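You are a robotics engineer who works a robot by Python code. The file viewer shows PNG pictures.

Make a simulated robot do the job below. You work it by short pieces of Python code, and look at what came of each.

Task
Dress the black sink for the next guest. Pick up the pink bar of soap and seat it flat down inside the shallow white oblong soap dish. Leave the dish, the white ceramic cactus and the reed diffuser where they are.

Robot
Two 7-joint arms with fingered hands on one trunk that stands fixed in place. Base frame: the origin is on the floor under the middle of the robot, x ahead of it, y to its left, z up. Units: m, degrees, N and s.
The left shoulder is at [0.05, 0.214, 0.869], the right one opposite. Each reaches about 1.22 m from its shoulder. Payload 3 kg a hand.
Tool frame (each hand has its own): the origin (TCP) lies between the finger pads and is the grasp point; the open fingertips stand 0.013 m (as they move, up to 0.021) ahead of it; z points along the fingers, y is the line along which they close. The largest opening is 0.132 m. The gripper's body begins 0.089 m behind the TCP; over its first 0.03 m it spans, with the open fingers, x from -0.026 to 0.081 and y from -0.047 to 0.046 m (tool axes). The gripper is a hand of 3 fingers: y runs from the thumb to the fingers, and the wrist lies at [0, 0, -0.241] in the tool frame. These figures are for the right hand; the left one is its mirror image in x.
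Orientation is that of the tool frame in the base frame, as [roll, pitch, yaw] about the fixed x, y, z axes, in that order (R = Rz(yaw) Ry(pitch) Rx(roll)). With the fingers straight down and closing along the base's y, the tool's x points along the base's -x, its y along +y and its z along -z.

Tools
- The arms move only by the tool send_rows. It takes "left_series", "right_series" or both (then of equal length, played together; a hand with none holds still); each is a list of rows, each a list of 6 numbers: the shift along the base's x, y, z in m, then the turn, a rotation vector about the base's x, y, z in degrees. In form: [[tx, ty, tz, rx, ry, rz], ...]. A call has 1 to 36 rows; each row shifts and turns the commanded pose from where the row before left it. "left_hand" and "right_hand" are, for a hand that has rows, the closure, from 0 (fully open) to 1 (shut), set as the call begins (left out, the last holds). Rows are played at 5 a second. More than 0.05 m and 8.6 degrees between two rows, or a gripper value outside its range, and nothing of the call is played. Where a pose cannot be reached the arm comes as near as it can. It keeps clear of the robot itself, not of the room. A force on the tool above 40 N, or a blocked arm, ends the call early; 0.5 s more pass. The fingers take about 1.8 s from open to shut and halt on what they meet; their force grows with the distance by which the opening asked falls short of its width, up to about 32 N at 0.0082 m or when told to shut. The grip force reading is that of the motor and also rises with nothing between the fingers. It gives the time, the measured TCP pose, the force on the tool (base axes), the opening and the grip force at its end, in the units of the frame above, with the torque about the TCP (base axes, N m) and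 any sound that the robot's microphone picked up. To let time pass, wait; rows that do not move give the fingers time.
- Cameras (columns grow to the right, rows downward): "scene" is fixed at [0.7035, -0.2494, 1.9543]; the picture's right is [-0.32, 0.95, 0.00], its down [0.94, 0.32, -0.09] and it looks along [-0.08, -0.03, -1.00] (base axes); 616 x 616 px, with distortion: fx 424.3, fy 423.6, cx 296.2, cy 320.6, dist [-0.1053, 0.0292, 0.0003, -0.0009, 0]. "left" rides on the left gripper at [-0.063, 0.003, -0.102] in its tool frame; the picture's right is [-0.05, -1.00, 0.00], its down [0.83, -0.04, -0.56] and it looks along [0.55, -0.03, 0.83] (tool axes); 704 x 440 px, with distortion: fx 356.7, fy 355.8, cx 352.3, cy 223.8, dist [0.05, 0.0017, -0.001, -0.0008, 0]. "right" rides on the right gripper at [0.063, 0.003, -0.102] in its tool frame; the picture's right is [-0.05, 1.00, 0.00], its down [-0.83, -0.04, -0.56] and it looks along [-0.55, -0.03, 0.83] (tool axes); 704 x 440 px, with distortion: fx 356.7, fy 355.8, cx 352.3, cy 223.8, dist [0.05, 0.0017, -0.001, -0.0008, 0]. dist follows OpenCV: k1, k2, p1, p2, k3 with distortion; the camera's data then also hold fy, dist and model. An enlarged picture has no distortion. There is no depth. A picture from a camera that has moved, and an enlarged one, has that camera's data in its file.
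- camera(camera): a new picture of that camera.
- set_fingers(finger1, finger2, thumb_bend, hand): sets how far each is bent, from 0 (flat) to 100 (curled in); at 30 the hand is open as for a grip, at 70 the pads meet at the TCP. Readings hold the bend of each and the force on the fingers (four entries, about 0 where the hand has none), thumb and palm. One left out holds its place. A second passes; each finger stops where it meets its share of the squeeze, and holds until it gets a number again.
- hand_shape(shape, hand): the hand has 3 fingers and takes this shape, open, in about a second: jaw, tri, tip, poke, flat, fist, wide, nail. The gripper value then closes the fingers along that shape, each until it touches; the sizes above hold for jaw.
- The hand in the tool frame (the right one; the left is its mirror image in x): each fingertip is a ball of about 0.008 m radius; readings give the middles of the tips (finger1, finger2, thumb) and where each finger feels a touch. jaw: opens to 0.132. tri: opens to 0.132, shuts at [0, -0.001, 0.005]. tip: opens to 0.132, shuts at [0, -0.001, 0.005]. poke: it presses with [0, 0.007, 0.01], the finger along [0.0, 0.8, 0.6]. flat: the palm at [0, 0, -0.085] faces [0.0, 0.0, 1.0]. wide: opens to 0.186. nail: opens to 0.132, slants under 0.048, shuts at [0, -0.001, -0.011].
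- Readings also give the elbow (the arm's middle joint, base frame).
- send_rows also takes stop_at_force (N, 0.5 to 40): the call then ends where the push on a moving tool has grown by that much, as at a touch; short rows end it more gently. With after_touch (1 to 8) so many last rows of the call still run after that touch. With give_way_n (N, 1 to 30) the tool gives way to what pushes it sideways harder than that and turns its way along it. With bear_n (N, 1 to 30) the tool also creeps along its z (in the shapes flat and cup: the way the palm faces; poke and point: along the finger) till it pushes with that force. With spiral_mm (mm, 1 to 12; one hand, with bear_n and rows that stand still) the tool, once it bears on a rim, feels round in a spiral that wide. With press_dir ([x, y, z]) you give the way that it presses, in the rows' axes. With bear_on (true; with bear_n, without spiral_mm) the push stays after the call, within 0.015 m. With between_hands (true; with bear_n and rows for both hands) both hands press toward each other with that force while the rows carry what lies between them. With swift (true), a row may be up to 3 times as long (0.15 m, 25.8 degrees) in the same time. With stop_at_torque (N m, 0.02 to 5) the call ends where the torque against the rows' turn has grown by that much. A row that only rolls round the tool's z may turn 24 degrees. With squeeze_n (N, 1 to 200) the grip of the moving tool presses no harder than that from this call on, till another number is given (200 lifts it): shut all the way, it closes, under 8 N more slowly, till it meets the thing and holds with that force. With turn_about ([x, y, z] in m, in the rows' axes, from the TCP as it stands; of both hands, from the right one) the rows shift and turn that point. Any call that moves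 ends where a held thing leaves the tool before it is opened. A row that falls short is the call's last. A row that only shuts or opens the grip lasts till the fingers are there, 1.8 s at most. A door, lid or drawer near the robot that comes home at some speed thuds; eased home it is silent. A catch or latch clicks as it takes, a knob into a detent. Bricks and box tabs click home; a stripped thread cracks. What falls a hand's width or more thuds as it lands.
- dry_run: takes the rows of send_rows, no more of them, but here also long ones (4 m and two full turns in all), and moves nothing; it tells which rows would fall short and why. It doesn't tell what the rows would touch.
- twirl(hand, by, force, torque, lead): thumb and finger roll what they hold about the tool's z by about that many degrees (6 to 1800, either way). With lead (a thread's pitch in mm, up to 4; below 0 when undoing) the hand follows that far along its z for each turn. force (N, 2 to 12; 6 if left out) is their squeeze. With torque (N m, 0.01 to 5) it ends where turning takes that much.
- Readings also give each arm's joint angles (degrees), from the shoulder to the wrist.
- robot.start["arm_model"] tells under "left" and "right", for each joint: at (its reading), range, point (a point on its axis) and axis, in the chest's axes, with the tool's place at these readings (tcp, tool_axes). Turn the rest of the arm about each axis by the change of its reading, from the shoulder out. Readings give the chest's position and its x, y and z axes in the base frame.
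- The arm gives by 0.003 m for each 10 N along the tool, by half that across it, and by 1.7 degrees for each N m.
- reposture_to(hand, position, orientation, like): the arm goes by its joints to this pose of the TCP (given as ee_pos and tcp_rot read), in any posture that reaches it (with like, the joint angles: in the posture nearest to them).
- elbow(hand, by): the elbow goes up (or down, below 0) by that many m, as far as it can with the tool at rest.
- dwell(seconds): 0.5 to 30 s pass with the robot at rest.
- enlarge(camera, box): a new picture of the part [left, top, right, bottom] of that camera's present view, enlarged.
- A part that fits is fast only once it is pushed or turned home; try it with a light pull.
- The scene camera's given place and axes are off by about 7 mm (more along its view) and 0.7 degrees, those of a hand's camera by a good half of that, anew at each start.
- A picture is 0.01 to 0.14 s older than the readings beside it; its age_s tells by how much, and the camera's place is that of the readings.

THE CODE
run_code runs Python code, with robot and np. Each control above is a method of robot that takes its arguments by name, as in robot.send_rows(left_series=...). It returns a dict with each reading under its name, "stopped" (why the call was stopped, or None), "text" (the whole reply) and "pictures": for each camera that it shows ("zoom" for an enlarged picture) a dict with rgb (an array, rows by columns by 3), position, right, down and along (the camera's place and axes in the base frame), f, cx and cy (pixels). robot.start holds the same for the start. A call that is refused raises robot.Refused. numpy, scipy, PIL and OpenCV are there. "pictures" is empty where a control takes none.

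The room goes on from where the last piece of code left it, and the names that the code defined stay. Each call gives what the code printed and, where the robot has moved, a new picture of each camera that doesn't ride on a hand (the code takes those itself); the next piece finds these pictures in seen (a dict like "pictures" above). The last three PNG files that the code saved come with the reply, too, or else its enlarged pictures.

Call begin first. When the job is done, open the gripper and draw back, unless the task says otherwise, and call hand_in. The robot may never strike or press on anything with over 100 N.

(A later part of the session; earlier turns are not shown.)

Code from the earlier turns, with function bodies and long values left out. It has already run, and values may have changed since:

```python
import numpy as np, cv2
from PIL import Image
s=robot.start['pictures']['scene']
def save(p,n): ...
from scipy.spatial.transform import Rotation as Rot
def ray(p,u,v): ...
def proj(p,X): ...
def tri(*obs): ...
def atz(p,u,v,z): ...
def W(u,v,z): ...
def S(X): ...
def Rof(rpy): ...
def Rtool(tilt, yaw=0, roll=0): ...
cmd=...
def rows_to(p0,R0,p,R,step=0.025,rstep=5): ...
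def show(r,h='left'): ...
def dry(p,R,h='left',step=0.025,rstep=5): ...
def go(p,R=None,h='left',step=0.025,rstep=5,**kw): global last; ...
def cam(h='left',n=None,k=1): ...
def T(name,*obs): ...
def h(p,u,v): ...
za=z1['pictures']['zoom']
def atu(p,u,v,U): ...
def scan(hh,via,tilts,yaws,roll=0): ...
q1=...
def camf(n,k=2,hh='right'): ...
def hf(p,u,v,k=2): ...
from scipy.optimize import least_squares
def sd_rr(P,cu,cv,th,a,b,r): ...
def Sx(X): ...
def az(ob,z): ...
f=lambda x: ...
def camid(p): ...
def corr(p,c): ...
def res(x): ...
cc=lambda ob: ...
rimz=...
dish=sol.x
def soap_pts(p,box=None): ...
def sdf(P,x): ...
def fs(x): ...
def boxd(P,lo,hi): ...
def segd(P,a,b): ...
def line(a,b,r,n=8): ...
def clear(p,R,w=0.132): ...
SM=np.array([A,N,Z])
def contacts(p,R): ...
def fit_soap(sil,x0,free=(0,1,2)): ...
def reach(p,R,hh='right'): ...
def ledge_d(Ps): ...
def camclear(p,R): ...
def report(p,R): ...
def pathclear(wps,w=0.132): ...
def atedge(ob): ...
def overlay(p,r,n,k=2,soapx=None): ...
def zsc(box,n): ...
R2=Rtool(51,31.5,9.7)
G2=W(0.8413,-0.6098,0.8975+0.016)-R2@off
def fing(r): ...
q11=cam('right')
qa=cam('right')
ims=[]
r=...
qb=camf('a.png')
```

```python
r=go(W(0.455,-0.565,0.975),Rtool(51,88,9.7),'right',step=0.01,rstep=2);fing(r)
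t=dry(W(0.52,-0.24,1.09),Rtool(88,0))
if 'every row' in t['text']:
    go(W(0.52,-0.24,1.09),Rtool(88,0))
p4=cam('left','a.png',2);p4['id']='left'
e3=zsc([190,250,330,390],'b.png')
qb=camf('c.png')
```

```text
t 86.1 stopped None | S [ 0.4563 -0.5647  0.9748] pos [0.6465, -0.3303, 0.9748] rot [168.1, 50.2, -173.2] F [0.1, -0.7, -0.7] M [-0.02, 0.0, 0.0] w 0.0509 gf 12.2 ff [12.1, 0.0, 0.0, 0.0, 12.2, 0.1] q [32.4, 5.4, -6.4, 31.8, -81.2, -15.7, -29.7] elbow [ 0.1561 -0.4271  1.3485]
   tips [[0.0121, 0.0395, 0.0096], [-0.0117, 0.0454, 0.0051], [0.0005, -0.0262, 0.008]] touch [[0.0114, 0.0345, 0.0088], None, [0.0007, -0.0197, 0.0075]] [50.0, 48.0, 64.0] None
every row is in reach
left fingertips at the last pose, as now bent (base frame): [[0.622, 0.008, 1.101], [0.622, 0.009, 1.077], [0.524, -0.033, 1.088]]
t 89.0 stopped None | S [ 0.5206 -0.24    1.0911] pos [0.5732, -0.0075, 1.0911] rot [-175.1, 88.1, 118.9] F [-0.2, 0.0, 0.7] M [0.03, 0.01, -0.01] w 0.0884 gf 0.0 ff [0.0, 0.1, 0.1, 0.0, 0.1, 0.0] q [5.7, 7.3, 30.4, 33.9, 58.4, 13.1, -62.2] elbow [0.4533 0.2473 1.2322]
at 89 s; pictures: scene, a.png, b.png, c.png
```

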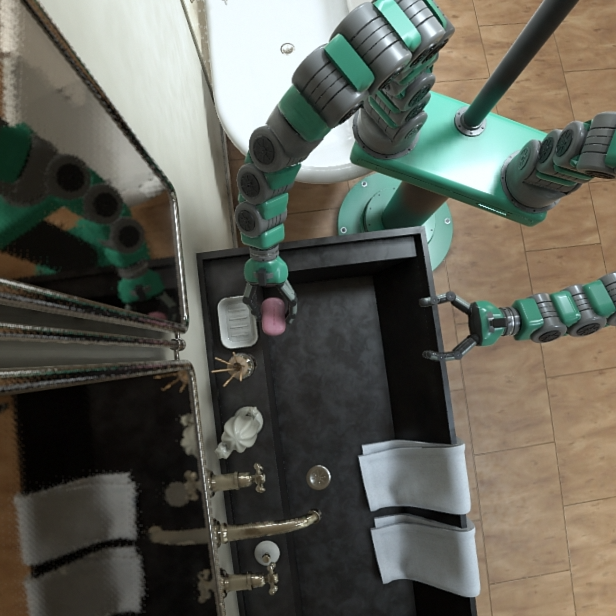

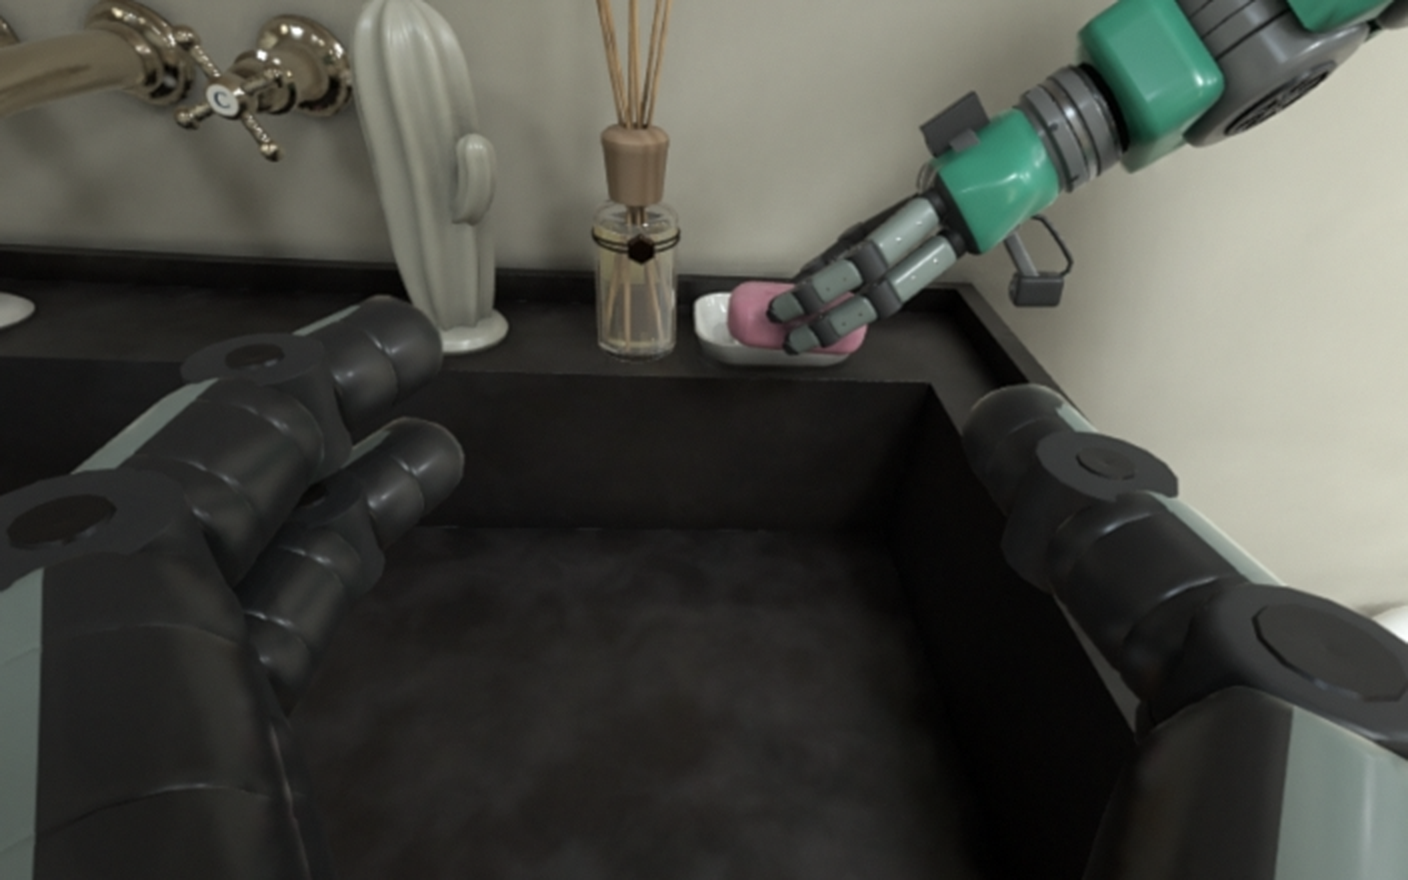

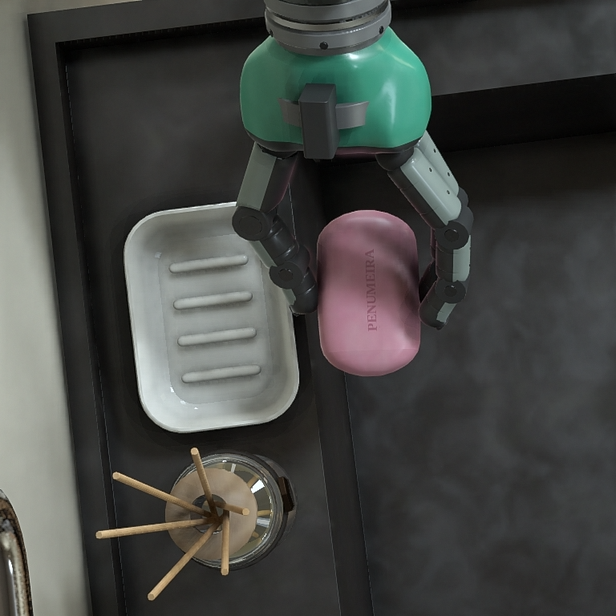

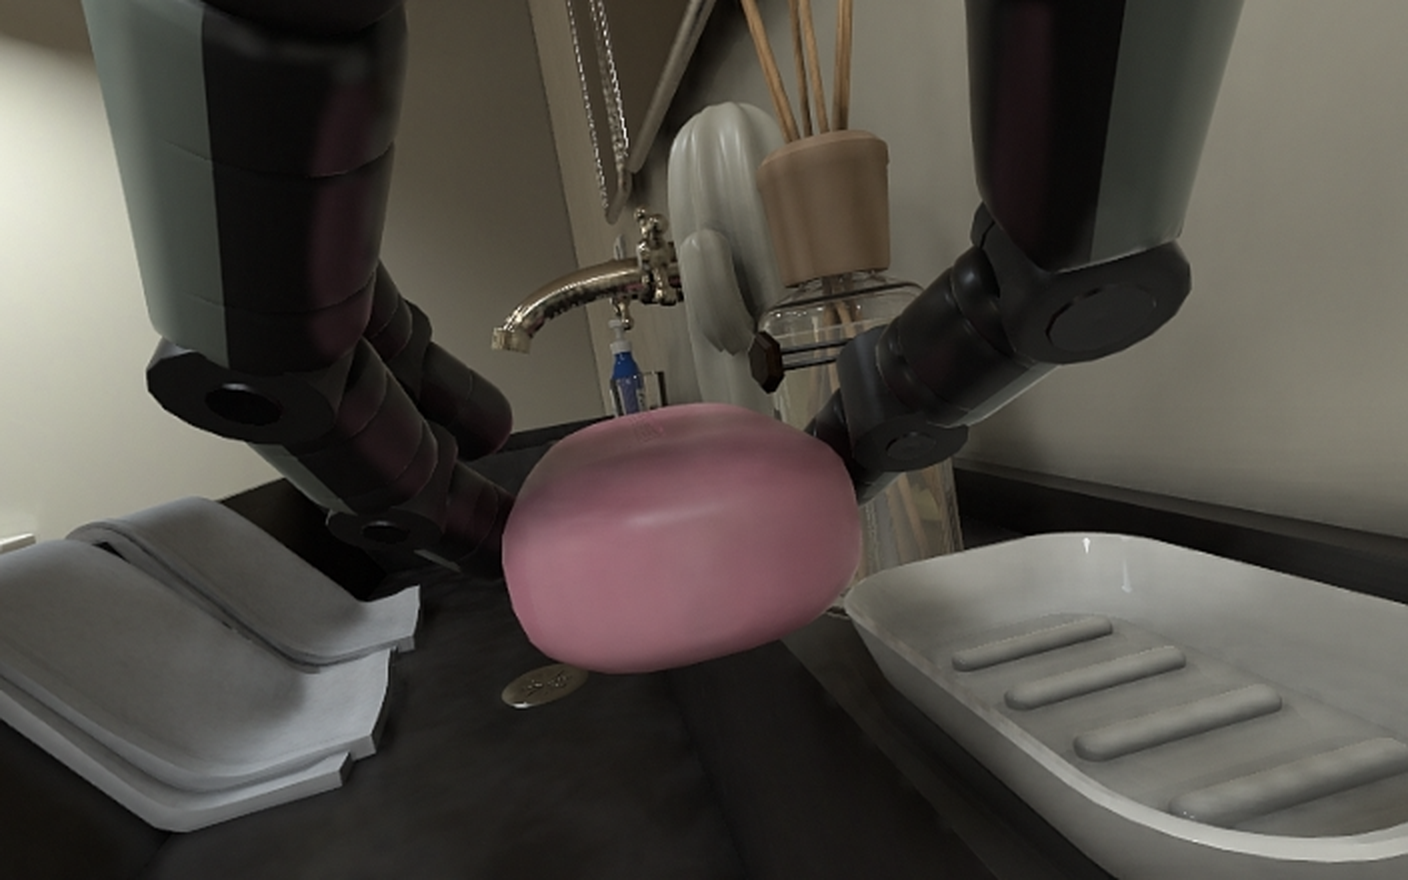

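```python
e4=robot.enlarge(camera='left',box=[330,110,470,200])['pictures']['zoom'];e4['id']='left';save(e4,'a.png')
sil=[(e3,*x) for x in [(317,255),(322,232),(340,215),(367,209),(395,215),(413,232),(419,280),(420,335),(414,358),(395,372),(368,377),(340,369),(322,350),(318,325)]]
sil+=[hf(qb,*x) for x in [(503,550),(515,495),(555,443),(630,413),(710,403),(790,420),(845,463),(862,540),(848,590),(790,636),(700,660),(620,673),(560,664),(520,625)]]
sil+=[h(p4,*x) for x in [(727,318),(732,292),(750,282),(790,283),(735,339),(760,348),(845,353),(864,340)]]
rays=[ray(*cc(o)) for o in sil];x00=np.array([0,0,0,0.0445,0.0276,0.023,-0.01375,0.0275,0.01])
def fs(y):
    Rs=Rot.from_euler('xyz',y[3:]).as_matrix();o=[]
    for a,w in rays:
        t0=(W(*y[:3])-a)@w;ts=t0+np.linspace(-0.07,0.07,281);P=((a+ts[:,None]*w)@SM.T-y[:3])@Rs
        o.append(sdf(P,x00).min())
    return np.array(o)
sol=least_squares(fs,[0.455,-0.558,0.965,0,0,0],x_scale=[0.01]*3+[0.2]*3);print(sol.x[:3].round(4),np.degrees(sol.x[3:]).round(1),np.abs(sol.fun).max())
r=robot.dwell(seconds=0.5);pp=np.array(r['right_ee_pos']);R=Rof(r['right_tcp_rot']);soff=R.T@(W(*sol.x[:3])-pp);print('soap in tool',soff.round(4))
rim=[(e3,*x) for x in [(165,209),(225,202),(135,225),(123,260),(130,330),(140,400),(160,427),(185,433),(255,425),(285,413),(299,385),(296,345)]]
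obs=[cc(o) for o in rim];g=lambda x: sd_rr(np.array([az(o,0.921) for o in obs]),*x)
print('dish now',least_squares(g,dish[:6],x_scale=0.01).x.round(4))
obs=[cc((za,*o)) for o in rimz];print('dish start',least_squares(g,dish[:6],x_scale=0.01).x.round(4))
print('ribs',[az(cc((e3,*q)),0.905).round(4) for q in [(172,268),(245,260),(185,378),(258,370)]])
T('mirror corner',cc((s,184,327)),cc(h(q1,640,712)))
T('mirror far corner',cc((s,174,196)),cc(h(q1,20,860)))
```

```text
[ 0.4569 -0.5564  0.9648] [-1.6 -0.7 -0.4] 0.002797402495248965
soap in tool [0.0092 0.0067 0.0064]
dish now [ 0.4589 -0.6455  0.0404  0.0626  0.0449  0.0259]
dish start [ 0.459  -0.6453  0.0407  0.063   0.0449  0.0285]
ribs [array([ 0.4284, -0.6675,  0.905 ]), array([ 0.4273, -0.6262,  0.905 ]), array([ 0.4908, -0.6647,  0.905 ]), array([ 0.4898, -0.6235,  0.905 ])]
mirror corner [ 0.4865 -0.6945  1.2389] [0.0003, 0.0003]
mirror far corner [ 0.2583 -0.7011  1.2345] [0.0022, 0.0022]
at 89 s; pictures: scene, a.png
```

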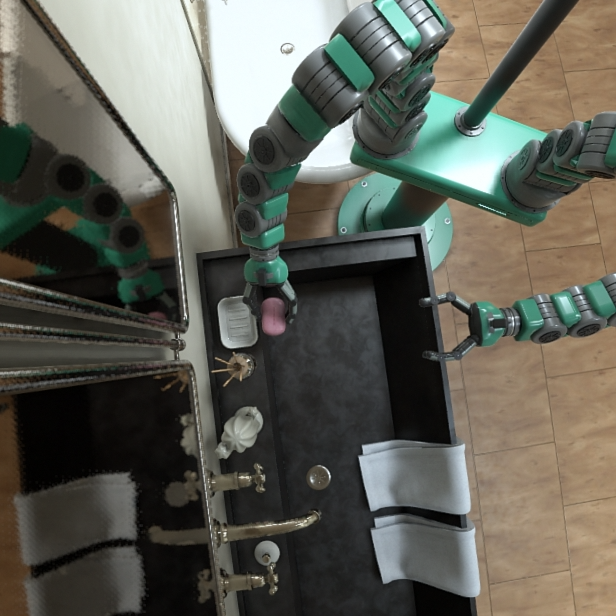

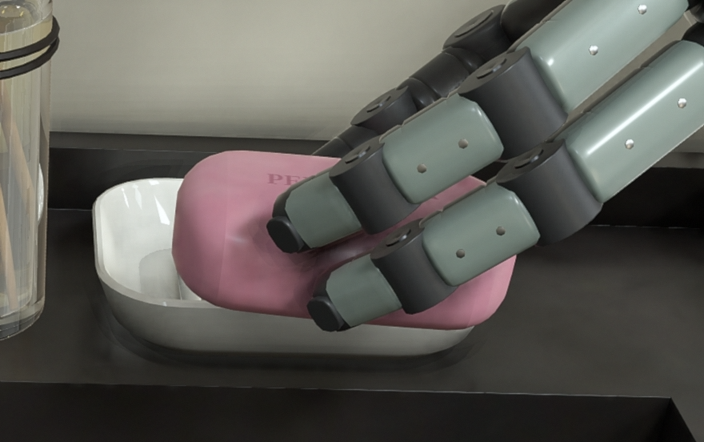

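```python
R3=Rtool(51,89,9.7);D3=W(0.459,-0.6455,0.9203)-R3@soff;print(S(D3))
t=dry(D3+[0,0,0.028],R3,'right')
if 'every row' in t['text']:
    r=go(W(0.457,-0.61,0.968),R3,'right',step=0.008,stop_at_force=3)
    if not r['stopped']: r=go(D3+[0,0,0.028],R3,'right',step=0.005,stop_at_force=3)
    fing(r)
e3=zsc([170,130,350,390],'b.png')
e4=robot.enlarge(camera='left',box=[300,40,550,200])['pictures']['zoom'];e4['id']='left';save(e4,'a.png')
qb=camf('c.png')
```

```text
[ 0.4589 -0.6537  0.9305]
every row is in reach
right fingertips at the last pose, as now bent (base frame): [[0.672, -0.372, 0.949], [0.683, -0.365, 0.97], [0.698, -0.433, 0.95]]
t 91.7 stopped None | S [ 0.4575 -0.6108  0.9664] pos [0.6664, -0.3719, 0.9664] rot [168.2, 50.0, -172.1] F [0.8, -0.1, -0.1] M [0.01, 0.01, -0.03] w 0.0509 gf 12.6 ff [12.3, 0.0, 0.0, 0.0, 12.2, 0.0] q [37.8, 7.3, -8.1, 29.5, -85.4, -17.1, -25.8] elbow [ 0.1632 -0.4663  1.3379]
t 93.9 stopped None | S [ 0.4596 -0.6527  0.9591] pos [0.6853, -0.4093, 0.9591] rot [168.1, 50.0, -172.1] F [0.4, -0.2, -0.8] M [-0.05, -0.06, -0.01] w 0.0509 gf 12.4 ff [12.3, 0.0, 0.0, 0.0, 12.2, 0.0] q [41.5, 9.1, -8.2, 27.4, -89.1, -17.4, -22.8] elbow [ 0.1624 -0.5013  1.3268]
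   tips [[0.0121, 0.0395, 0.0096], [-0.0117, 0.0454, 0.0051], [0.0005, -0.0262, 0.008]] touch [[0.0111, 0.0336, 0.0088], None, [0.0016, -0.0195, 0.0076]] [50.0, 48.0, 64.0] None
at 94 s; pictures: scene, b.png, a.png, c.png
```

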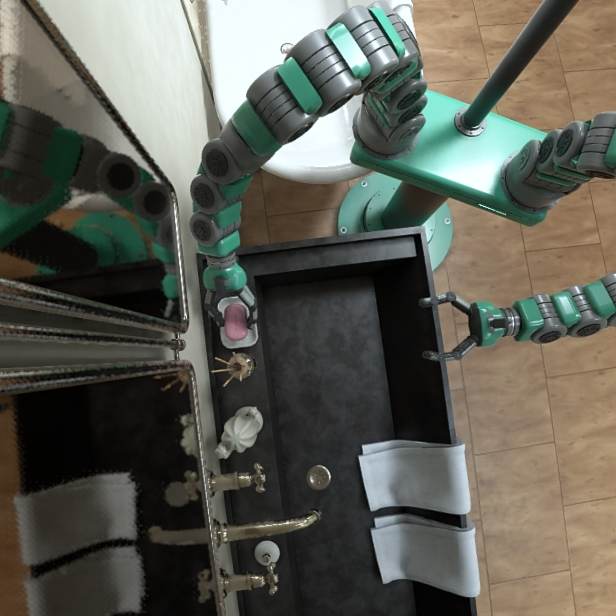

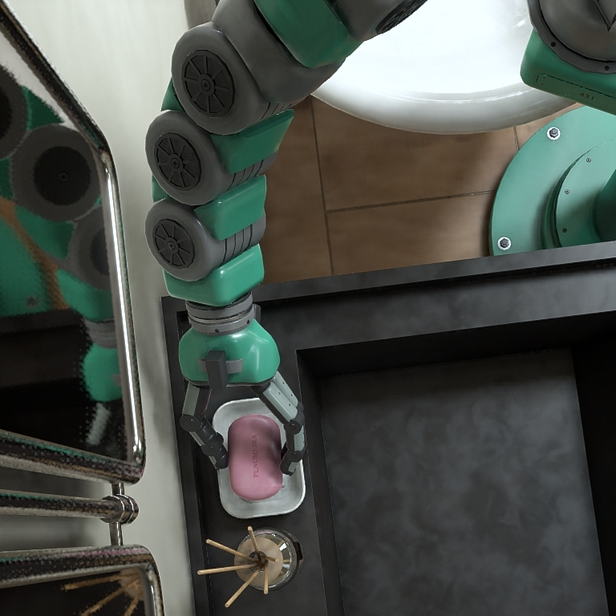

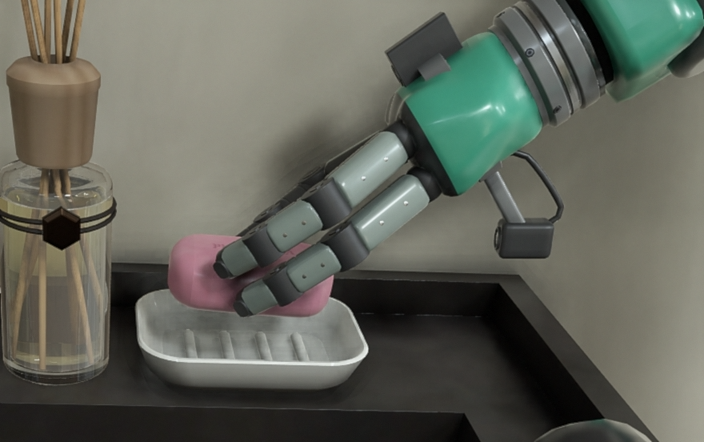

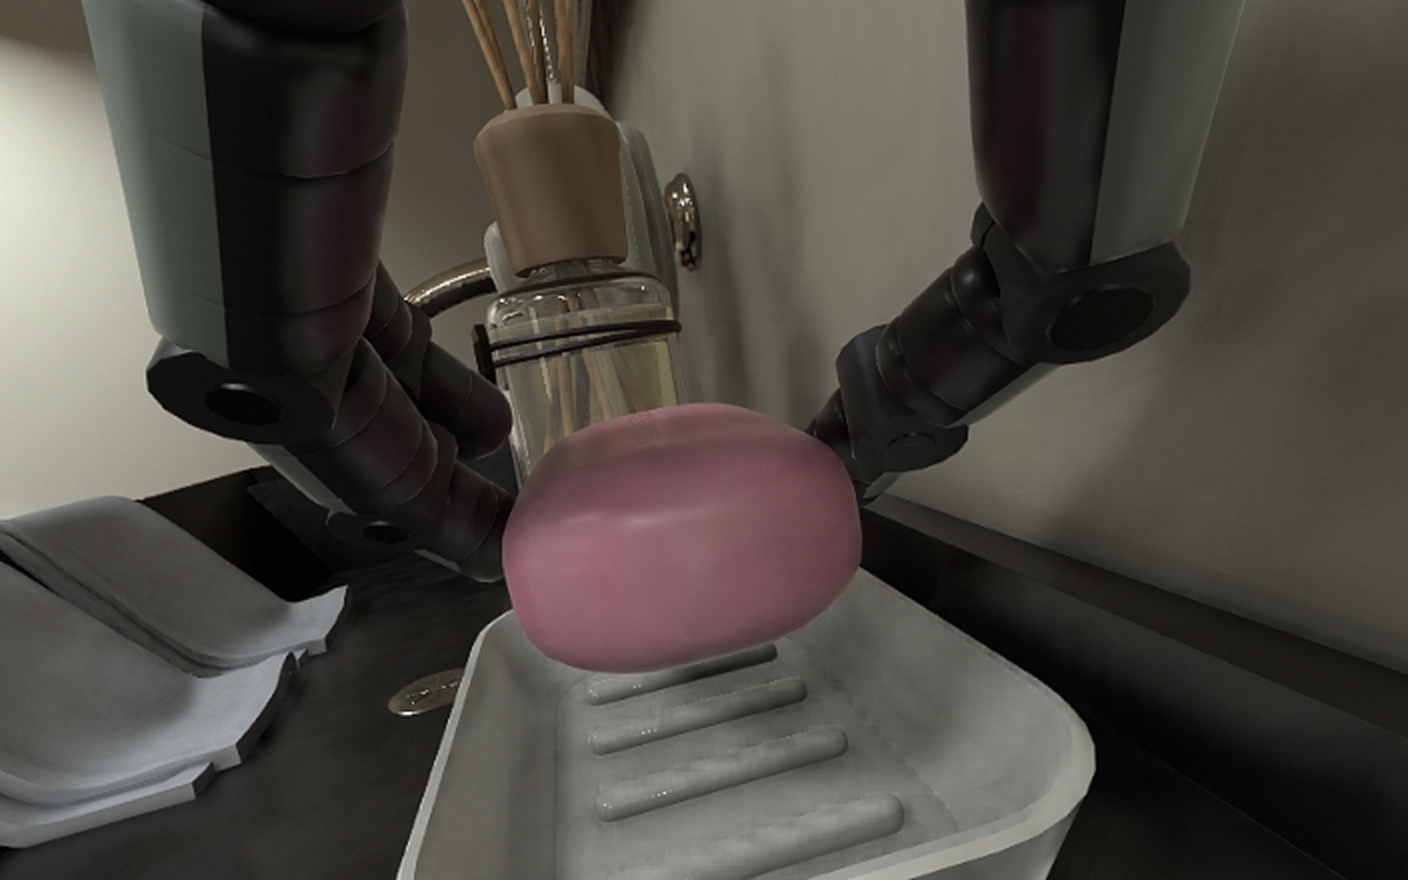

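```python
r=go(D3+[0,0,0.012],R3,'right',step=0.002,stop_at_force=2)
if not r['stopped']:
    r=go(D3+[0,0,-0.001],R3,'right',step=0.0005,stop_at_force=1.5)
r=robot.dwell(seconds=0.6);show(r,'right');fing(r)
e3=zsc([195,280,285,370],'b.png')
e4=robot.enlarge(camera='left',box=[330,110,470,200])['pictures']['zoom'];e4['id']='left';save(e4,'a.png')
qb=camf('c.png')
```

```text
t 96.2 stopped None | S [ 0.4596 -0.6522  0.9397] pos [0.6852, -0.4089, 0.9397] rot [168.1, 50.0, -172.0] F [-0.1, -0.7, -0.5] M [0.0, 0.03, -0.02] w 0.0509 gf 11.6 ff [12.2, 0.1, 0.0, 0.0, 12.2, 0.0] q [40.8, 9.7, -7.5, 27.7, -87.3, -17.0, -26.6] elbow [ 0.1624 -0.509   1.3135]
t 100.5 stopped stopped in row 19 (right hand): the force on the tool changed by as much as was asked; the commanded pose now lies on the row's line, as far along as the tool got | S [ 0.4607 -0.6538  0.933 ] pos [0.6868, -0.4099, 0.933] rot [168.1, 50.0, -172.0] F [0.7, 1.2, 0.5] M [-0.02, -0.03, -0.03] w 0.0506 gf 14.2 ff [14.5, 0.1, 0.0, 0.0, 14.2, 0.0] q [40.6, 9.9, -7.3, 27.8, -86.7, -16.9, -27.8] elbow [ 0.1631 -0.511   1.306 ]
time: 100.5
left_ee_pos: [0.5735, -0.0074, 1.091]
left_tcp_rot: [-176.3, 87.9, 117.7]
left_ft_force: [0.2, 0.6, 0.2]
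left_moment: [-0.01, -0.04, -0.02]
left_gripper_width: 0.0884
left_grasp_force: 0.1
left_shape: jaw
left_bend: [43.0, 43.0, 44.0]
left_finger forces: [0.0, 0.1, 0.0, 0.0, 0.0, 0.0]
left_fingertips: [[-0.0122, 0.0521, 0.0052], [0.0112, 0.0524, 0.0065], [0.0001, -0.0538, 0.0037]]
left_joint angles: [5.6, 7.3, 30.2, 33.8, 58.4, 13.2, -61.8]
left_elbow: [0.3149, 0.4117, 1.2323]
right_ee_pos: [0.6868, -0.4099, 0.933]
right_tcp_rot: [168.1, 50.0, -172.0]
right_ft_force: [0.7, 1.2, 0.5]
right_moment: [-0.02, -0.03, -0.03]
right_gripper_width: 0.0506
right_grasp_force: 14.2
right_shape: fingers
right_bend: [50.0, 48.0, 64.0]
right_finger forces: [14.5, 0.1, 0.0, 0.0, 14.2, 0.0]
right_fingertips: [[0.0121, 0.0395, 0.0096], [-0.0117, 0.0454, 0.0051], [0.0005, -0.0262, 0.008]]
right_touch: [[0.0105, 0.0355, 0.0089], -, [0.0007, -0.0206, 0.0073]]
right_joint angles: [40.6, 9.9, -7.3, 27.8, -86.7, -16.9, -27.8]
right_elbow: [0.3568, -0.4005, 1.306]
right joints allow a turn about the tool's z of: [200.0, -160.0]
chest position: [0.0, 0.0008, 0.9544]
chest axes: [[1.0, 0.0, 0.0], [0.0, 1.0, 0.0], [0.0, 0.0, 1.0]]
stopped in row 19 (right hand): the force on the tool changed by as much as was asked; the commanded pose now lies on the row's line, as far along as the tool got
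t 101.1 stopped None | S [ 0.4607 -0.6538  0.933 ] pos [0.6868, -0.4099, 0.933] rot [168.1, 50.0, -172.0] F [1.2, -0.4, 0.0] M [0.0, -0.03, -0.03] w 0.0506 gf 14.8 ff [14.4, 0.1, 0.1, 0.1, 14.4, 0.1] q [40.6, 9.9, -7.3, 27.8, -86.7, -16.9, -27.8] elbow [ 0.1631 -0.511   1.306 ]
   tips [[0.0121, 0.0395, 0.0096], [-0.0117, 0.0454, 0.0051], [0.0005, -0.0262, 0.008]] touch [[0.0111, 0.0354, 0.0085], None, [0.0012, -0.0208, 0.0081]] [50.0, 48.0, 64.0] [0.26, -0.13, 0.24]
at 101 s; pictures: scene, b.png, a.png, c.png
```

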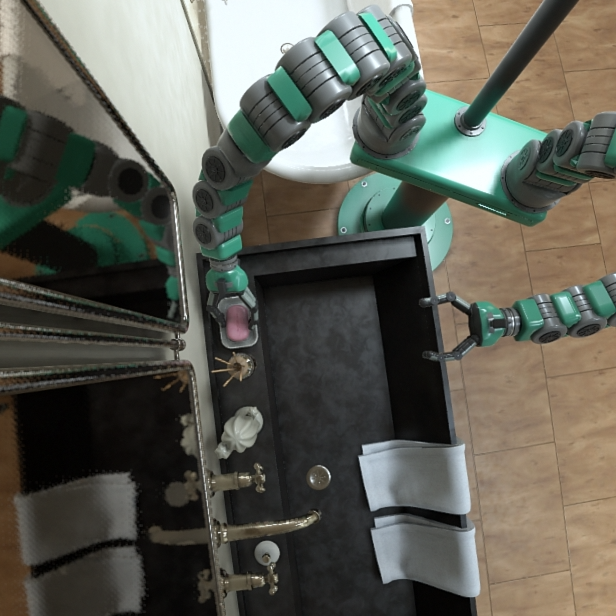

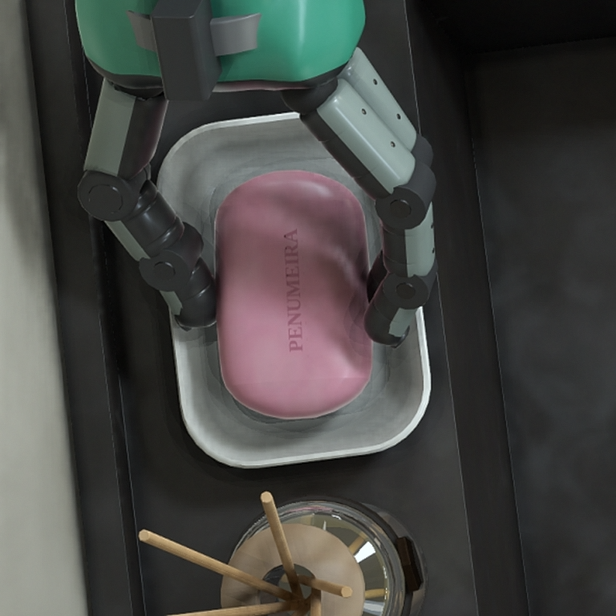

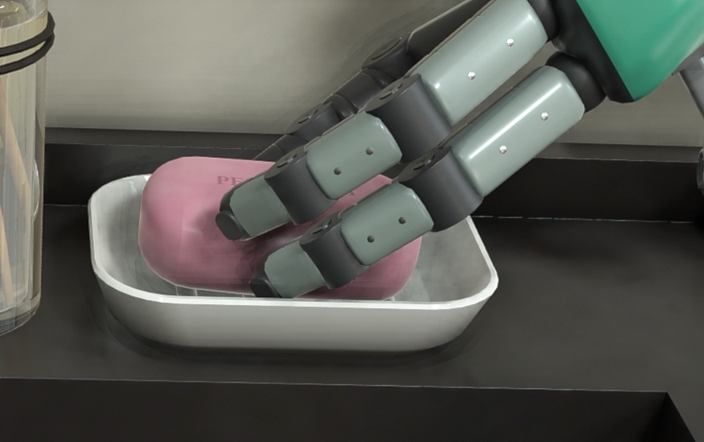

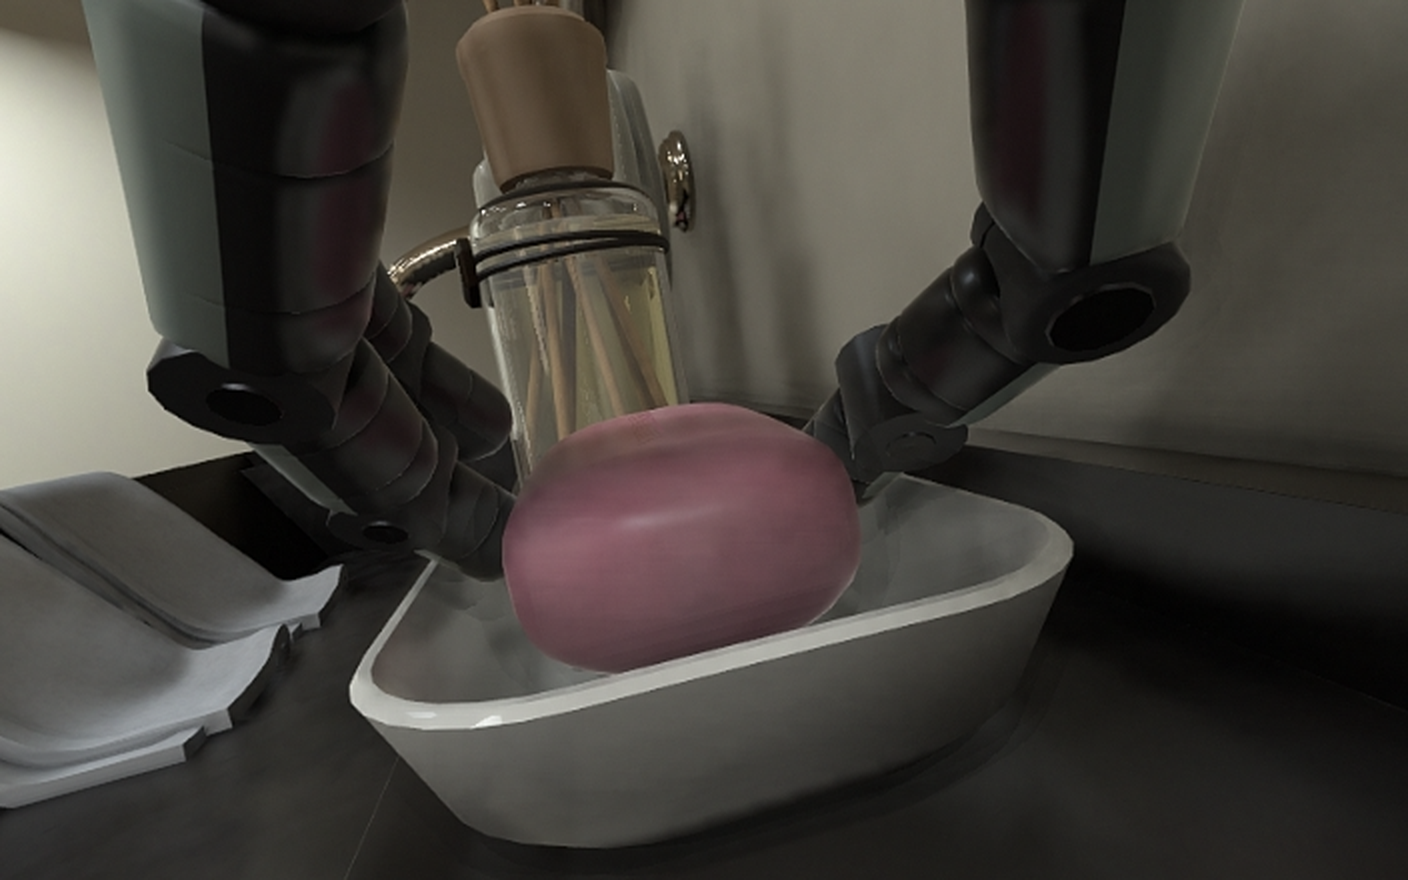

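```python
r=go(cmd['right'][0]+[0,0,0.002],None,'right',step=0.001);fing(r)
r=robot.set_fingers(finger1=49.5,thumb_bend=58,hand='right');show(r,'right');fing(r);print(r['text'][-300:])
r=robot.dwell(seconds=1);show(r,'right');fing(r)
e3=zsc([195,280,285,370],'b.png')
e4=robot.enlarge(camera='left',box=[330,110,470,200])['pictures']['zoom'];e4['id']='left';save(e4,'a.png')
qb=camf('c.png')
```

```text
t 102.0 stopped None | S [ 0.46   -0.6537  0.9364] pos [0.6861, -0.4101, 0.9364] rot [168.1, 50.0, -172.0] F [0.3, 0.1, -1.1] M [-0.02, -0.03, 0.03] w 0.0508 gf 13.0 ff [12.6, 0.1, 0.1, 0.0, 12.8, 0.0] q [40.6, 9.8, -7.4, 27.7, -86.9, -16.9, -27.3] elbow [ 0.1662 -0.5114  1.3107]
   tips [[0.0121, 0.0395, 0.0096], [-0.0117, 0.0454, 0.0051], [0.0005, -0.0262, 0.008]] touch [[0.0108, 0.0345, 0.0093], None, [0.0017, -0.0207, 0.0084]] [50.0, 48.0, 64.0] None
t 103.3 stopped None | S [ 0.4598 -0.6539  0.9365] pos [0.686, -0.4104, 0.9365] rot [168.1, 50.0, -172.0] F [0.6, -0.3, 0.8] M [0.0, 0.01, -0.01] w 0.0652 gf 0.3 ff [0.0, 0.0, 0.0, 0.0, 0.2, 0.1] q [40.6, 9.8, -7.4, 27.7, -86.9, -16.9, -27.3] elbow [ 0.1673 -0.5113  1.3096]
   tips [[0.0118, 0.0427, 0.0091], [-0.0117, 0.0454, 0.0051], [-0.0001, -0.0363, 0.0077]] touch None [48.0, 48.0, 59.0] [-0.29, 1.13, 2.39]
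tips: [[0.0118, 0.0427, 0.0091], [-0.0117, 0.0454, 0.0051], [-0.0001, -0.0363, 0.0077]]
right_joint angles: [40.6, 9.8, -7.4, 27.7, -86.9, -16.9, -27.3]
right_elbow: [0.3608, -0.3991, 1.3096]
chest position: [0.0, 0.0008, 0.9544]
chest axes: [[1.0, -0.0002, 0.0], [0.0002, 1.0, 0.0], [0.0, 0.0, 1.0]]
t 104.4 stopped None | S [ 0.4599 -0.654   0.9366] pos [0.6861, -0.4104, 0.9366] rot [168.1, 50.0, -172.0] F [0.1, -0.8, 0.9] M [0.01, 0.0, -0.01] w 0.0599 gf 0.7 ff [0.0, 0.0, 0.2, 0.1, 0.9, 0.0] q [40.7, 9.8, -7.4, 27.7, -86.9, -16.9, -27.3] elbow [ 0.1636 -0.5112  1.3137]
   tips [[0.0115, 0.042, 0.0066], [-0.0117, 0.0454, 0.0051], [-0.0004, -0.0321, 0.0048]] touch [None, None, [0.0019, -0.0236, 0.0049]] [49.0, 48.0, 56.0] [0.33, -0.44, -0.21]
at 105 s; pictures: scene, b.png, a.png, c.png
```

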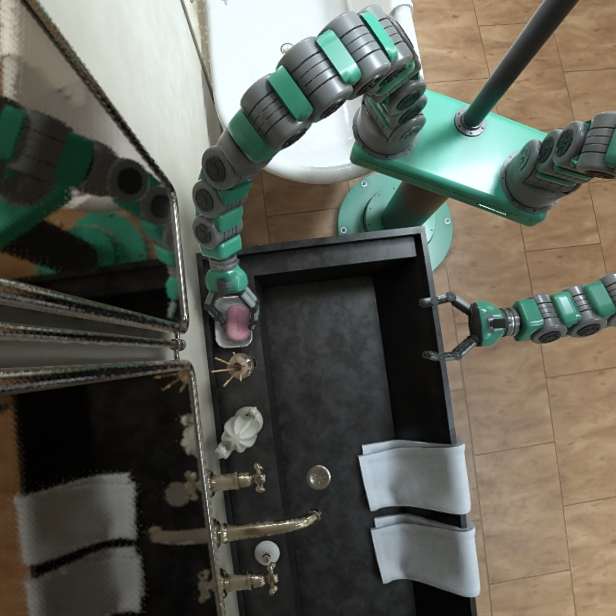

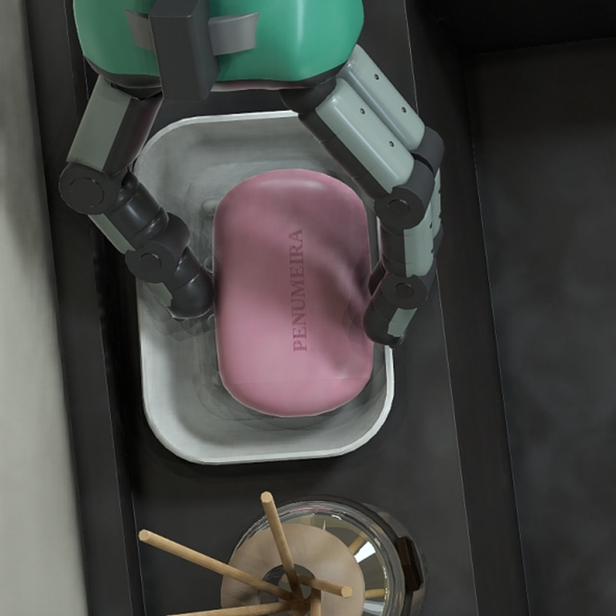

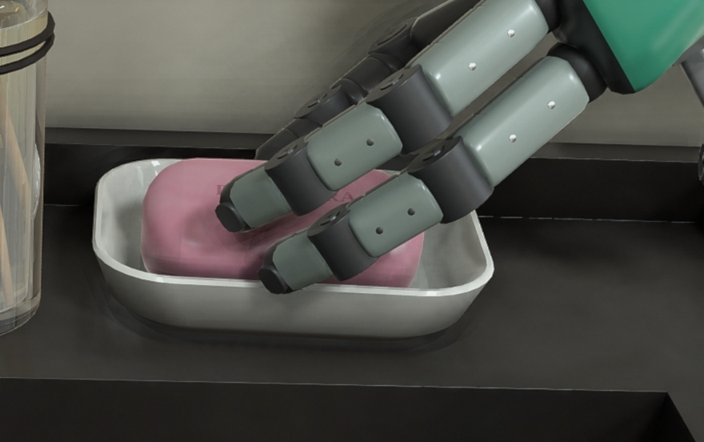

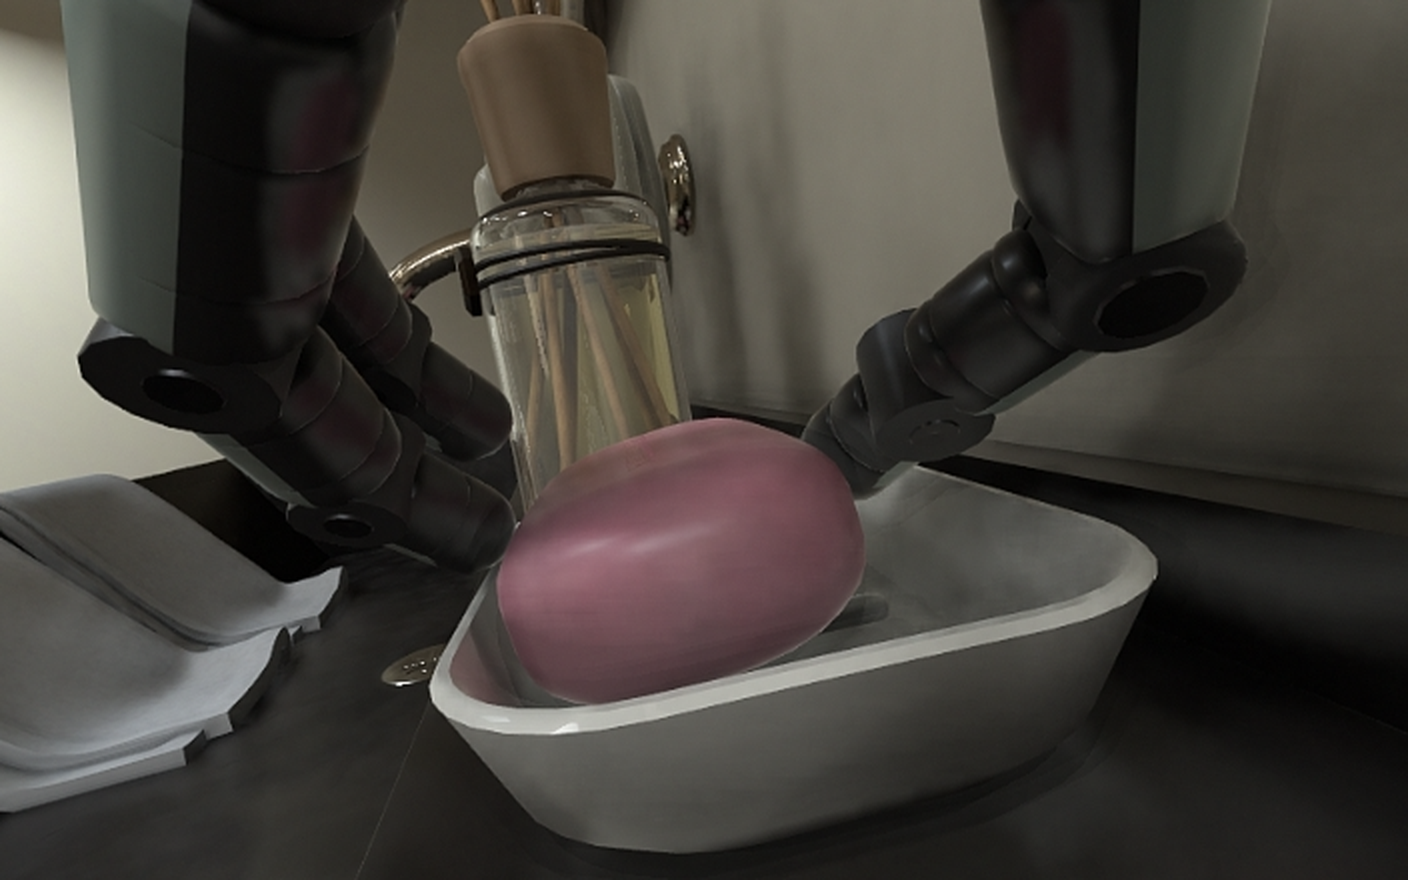

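```python
r=robot.set_fingers(thumb_bend=53,hand='right');show(r,'right');fing(r)
r=robot.dwell(seconds=1.5);show(r,'right');fing(r)
e3=zsc([195,280,285,370],'b.png')
e4=robot.enlarge(camera='left',box=[330,110,470,200])['pictures']['zoom'];e4['id']='left';save(e4,'a.png')
qb=camf('c.png')
```

```text
t 105.9 stopped None | S [ 0.4599 -0.6537  0.9365] pos [0.686, -0.4101, 0.9365] rot [168.1, 50.0, -172.0] F [0.0, -0.1, -1.0] M [-0.03, 0.02, 0.0] w 0.0649 gf 0.0 ff [0.0, 0.0, 0.1, 0.1, 0.0, 0.0] q [40.6, 9.8, -7.4, 27.7, -86.9, -16.9, -27.3] elbow [ 0.1636 -0.5112  1.3137]
   tips [[0.0115, 0.042, 0.0066], [-0.0117, 0.0454, 0.0051], [-0.0003, -0.0368, 0.0034]] touch None [49.0, 48.0, 53.0] [0.0, 0.09, -0.05]
t 107.4 stopped None | S [ 0.4599 -0.6537  0.9365] pos [0.686, -0.4101, 0.9365] rot [168.1, 50.0, -172.0] F [0.3, 0.5, -0.3] M [-0.02, -0.01, -0.02] w 0.0649 gf 0.1 ff [0.0, 0.0, 0.0, 0.0, 0.1, 0.0] q [40.6, 9.8, -7.4, 27.7, -86.9, -16.9, -27.3] elbow [ 0.1636 -0.5112  1.3137]
   tips [[0.0115, 0.042, 0.0066], [-0.0117, 0.0454, 0.0051], [-0.0003, -0.0368, 0.0034]] touch None [49.0, 48.0, 53.0] [0.11, 0.23, 0.17]
at 107 s; pictures: scene, b.png, a.png, c.png
```

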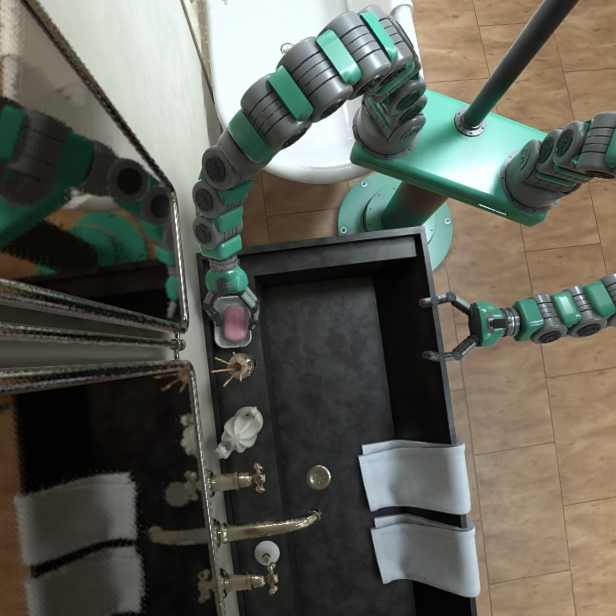

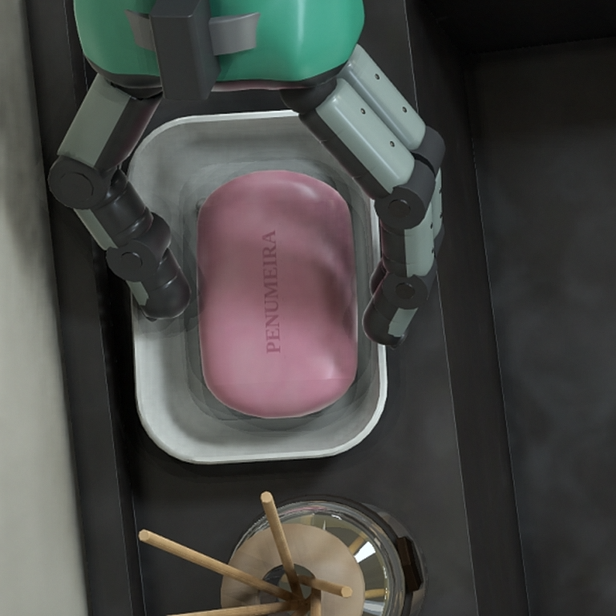

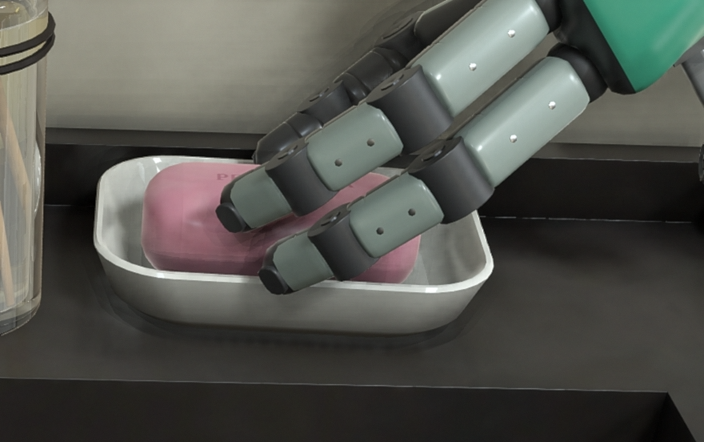

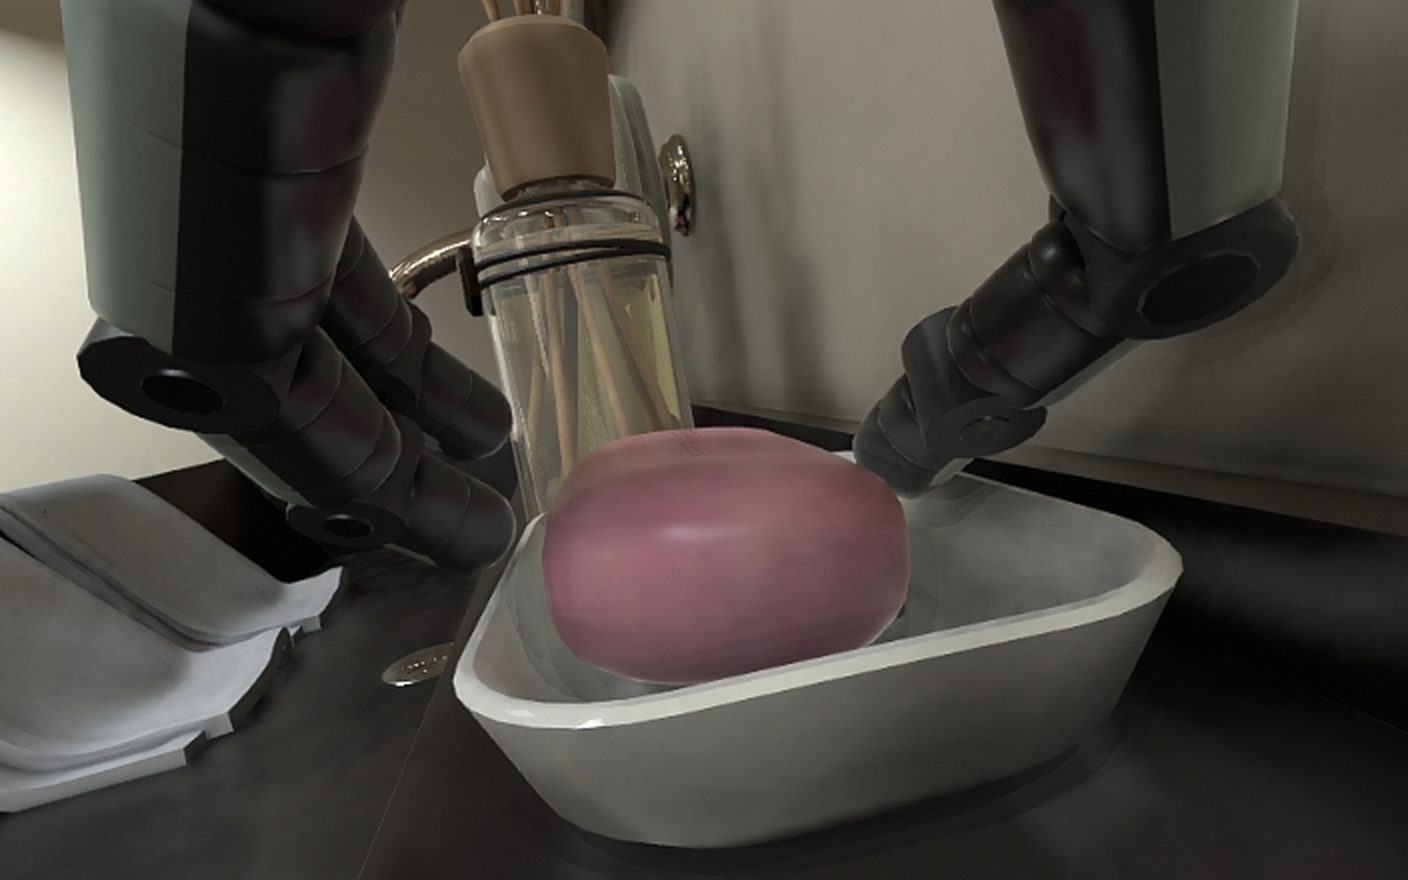

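```python
r=go(cmd['right'][0]+W(0,0.002,0.015),None,'right',step=0.002,stop_at_force=2)
r=go(cmd['right'][0]+W(-0.01,0.06,0.035),Rtool(51,75,5),'right',step=0.008,rstep=2)
r=robot.set_fingers(thumb_bend=88,finger2=40,hand='right');fing(r)
r=robot.dwell(seconds=1);fing(r);show(r,'right')
e3=zsc([195,280,285,370],'b.png')
e4=robot.enlarge(camera='left',box=[330,110,470,200])['pictures']['zoom'];e4['id']='left';save(e4,'a.png')
qb=camf('c.png')
```

```text
t 109.3 stopped None | S [ 0.4593 -0.6518  0.9504] pos [0.6847, -0.4086, 0.9504] rot [168.1, 50.0, -172.1] F [-0.7, -0.2, 0.6] M [0.0, 0.03, 0.0] w 0.0649 gf 0.1 ff [0.0, 0.0, 0.0, 0.0, 0.1, 0.0] q [41.1, 9.3, -8.0, 27.7, -87.8, -17.3, -24.9] elbow [ 0.1625 -0.5049  1.3195]
t 111.8 stopped None | S [ 0.4496 -0.5899  0.9865] pos [0.6507, -0.356, 0.9865] rot [173.7, 50.9, -179.1] F [0.3, -0.3, -0.3] M [0.01, 0.02, 0.03] w 0.0649 gf 0.1 ff [0.1, 0.0, 0.0, 0.0, 0.0, 0.0] q [28.2, 4.4, -3.9, 32.7, -70.7, -11.4, -35.4] elbow [ 0.1456 -0.4114  1.3632]
   tips [[0.0115, 0.042, 0.0066], [-0.0124, 0.0565, 0.005], [0.0003, 0.0159, -0.0158]] touch None [49.0, 40.0, 86.0] [0.11, -0.02, -0.09]
   tips [[0.0115, 0.042, 0.0066], [-0.0124, 0.0565, 0.005], [-0.0005, 0.0179, -0.0218]] touch None [49.0, 40.0, 92.0] [0.0, 0.06, 0.16]
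t 114.0 stopped None | S [ 0.4495 -0.59    0.9863] pos [0.6506, -0.3562, 0.9863] rot [173.8, 50.9, -179.1] F [-0.3, -0.2, 0.0] M [-0.04, 0.01, -0.02] w 0.0242 gf 0.0 ff [0.0, 0.0, 0.1, 0.1, 0.0, 0.0] q [28.2, 4.4, -3.9, 32.7, -70.8, -11.4, -35.4] elbow [ 0.1456 -0.4114  1.3632]
at 114 s; pictures: scene, b.png, a.png, c.png
```

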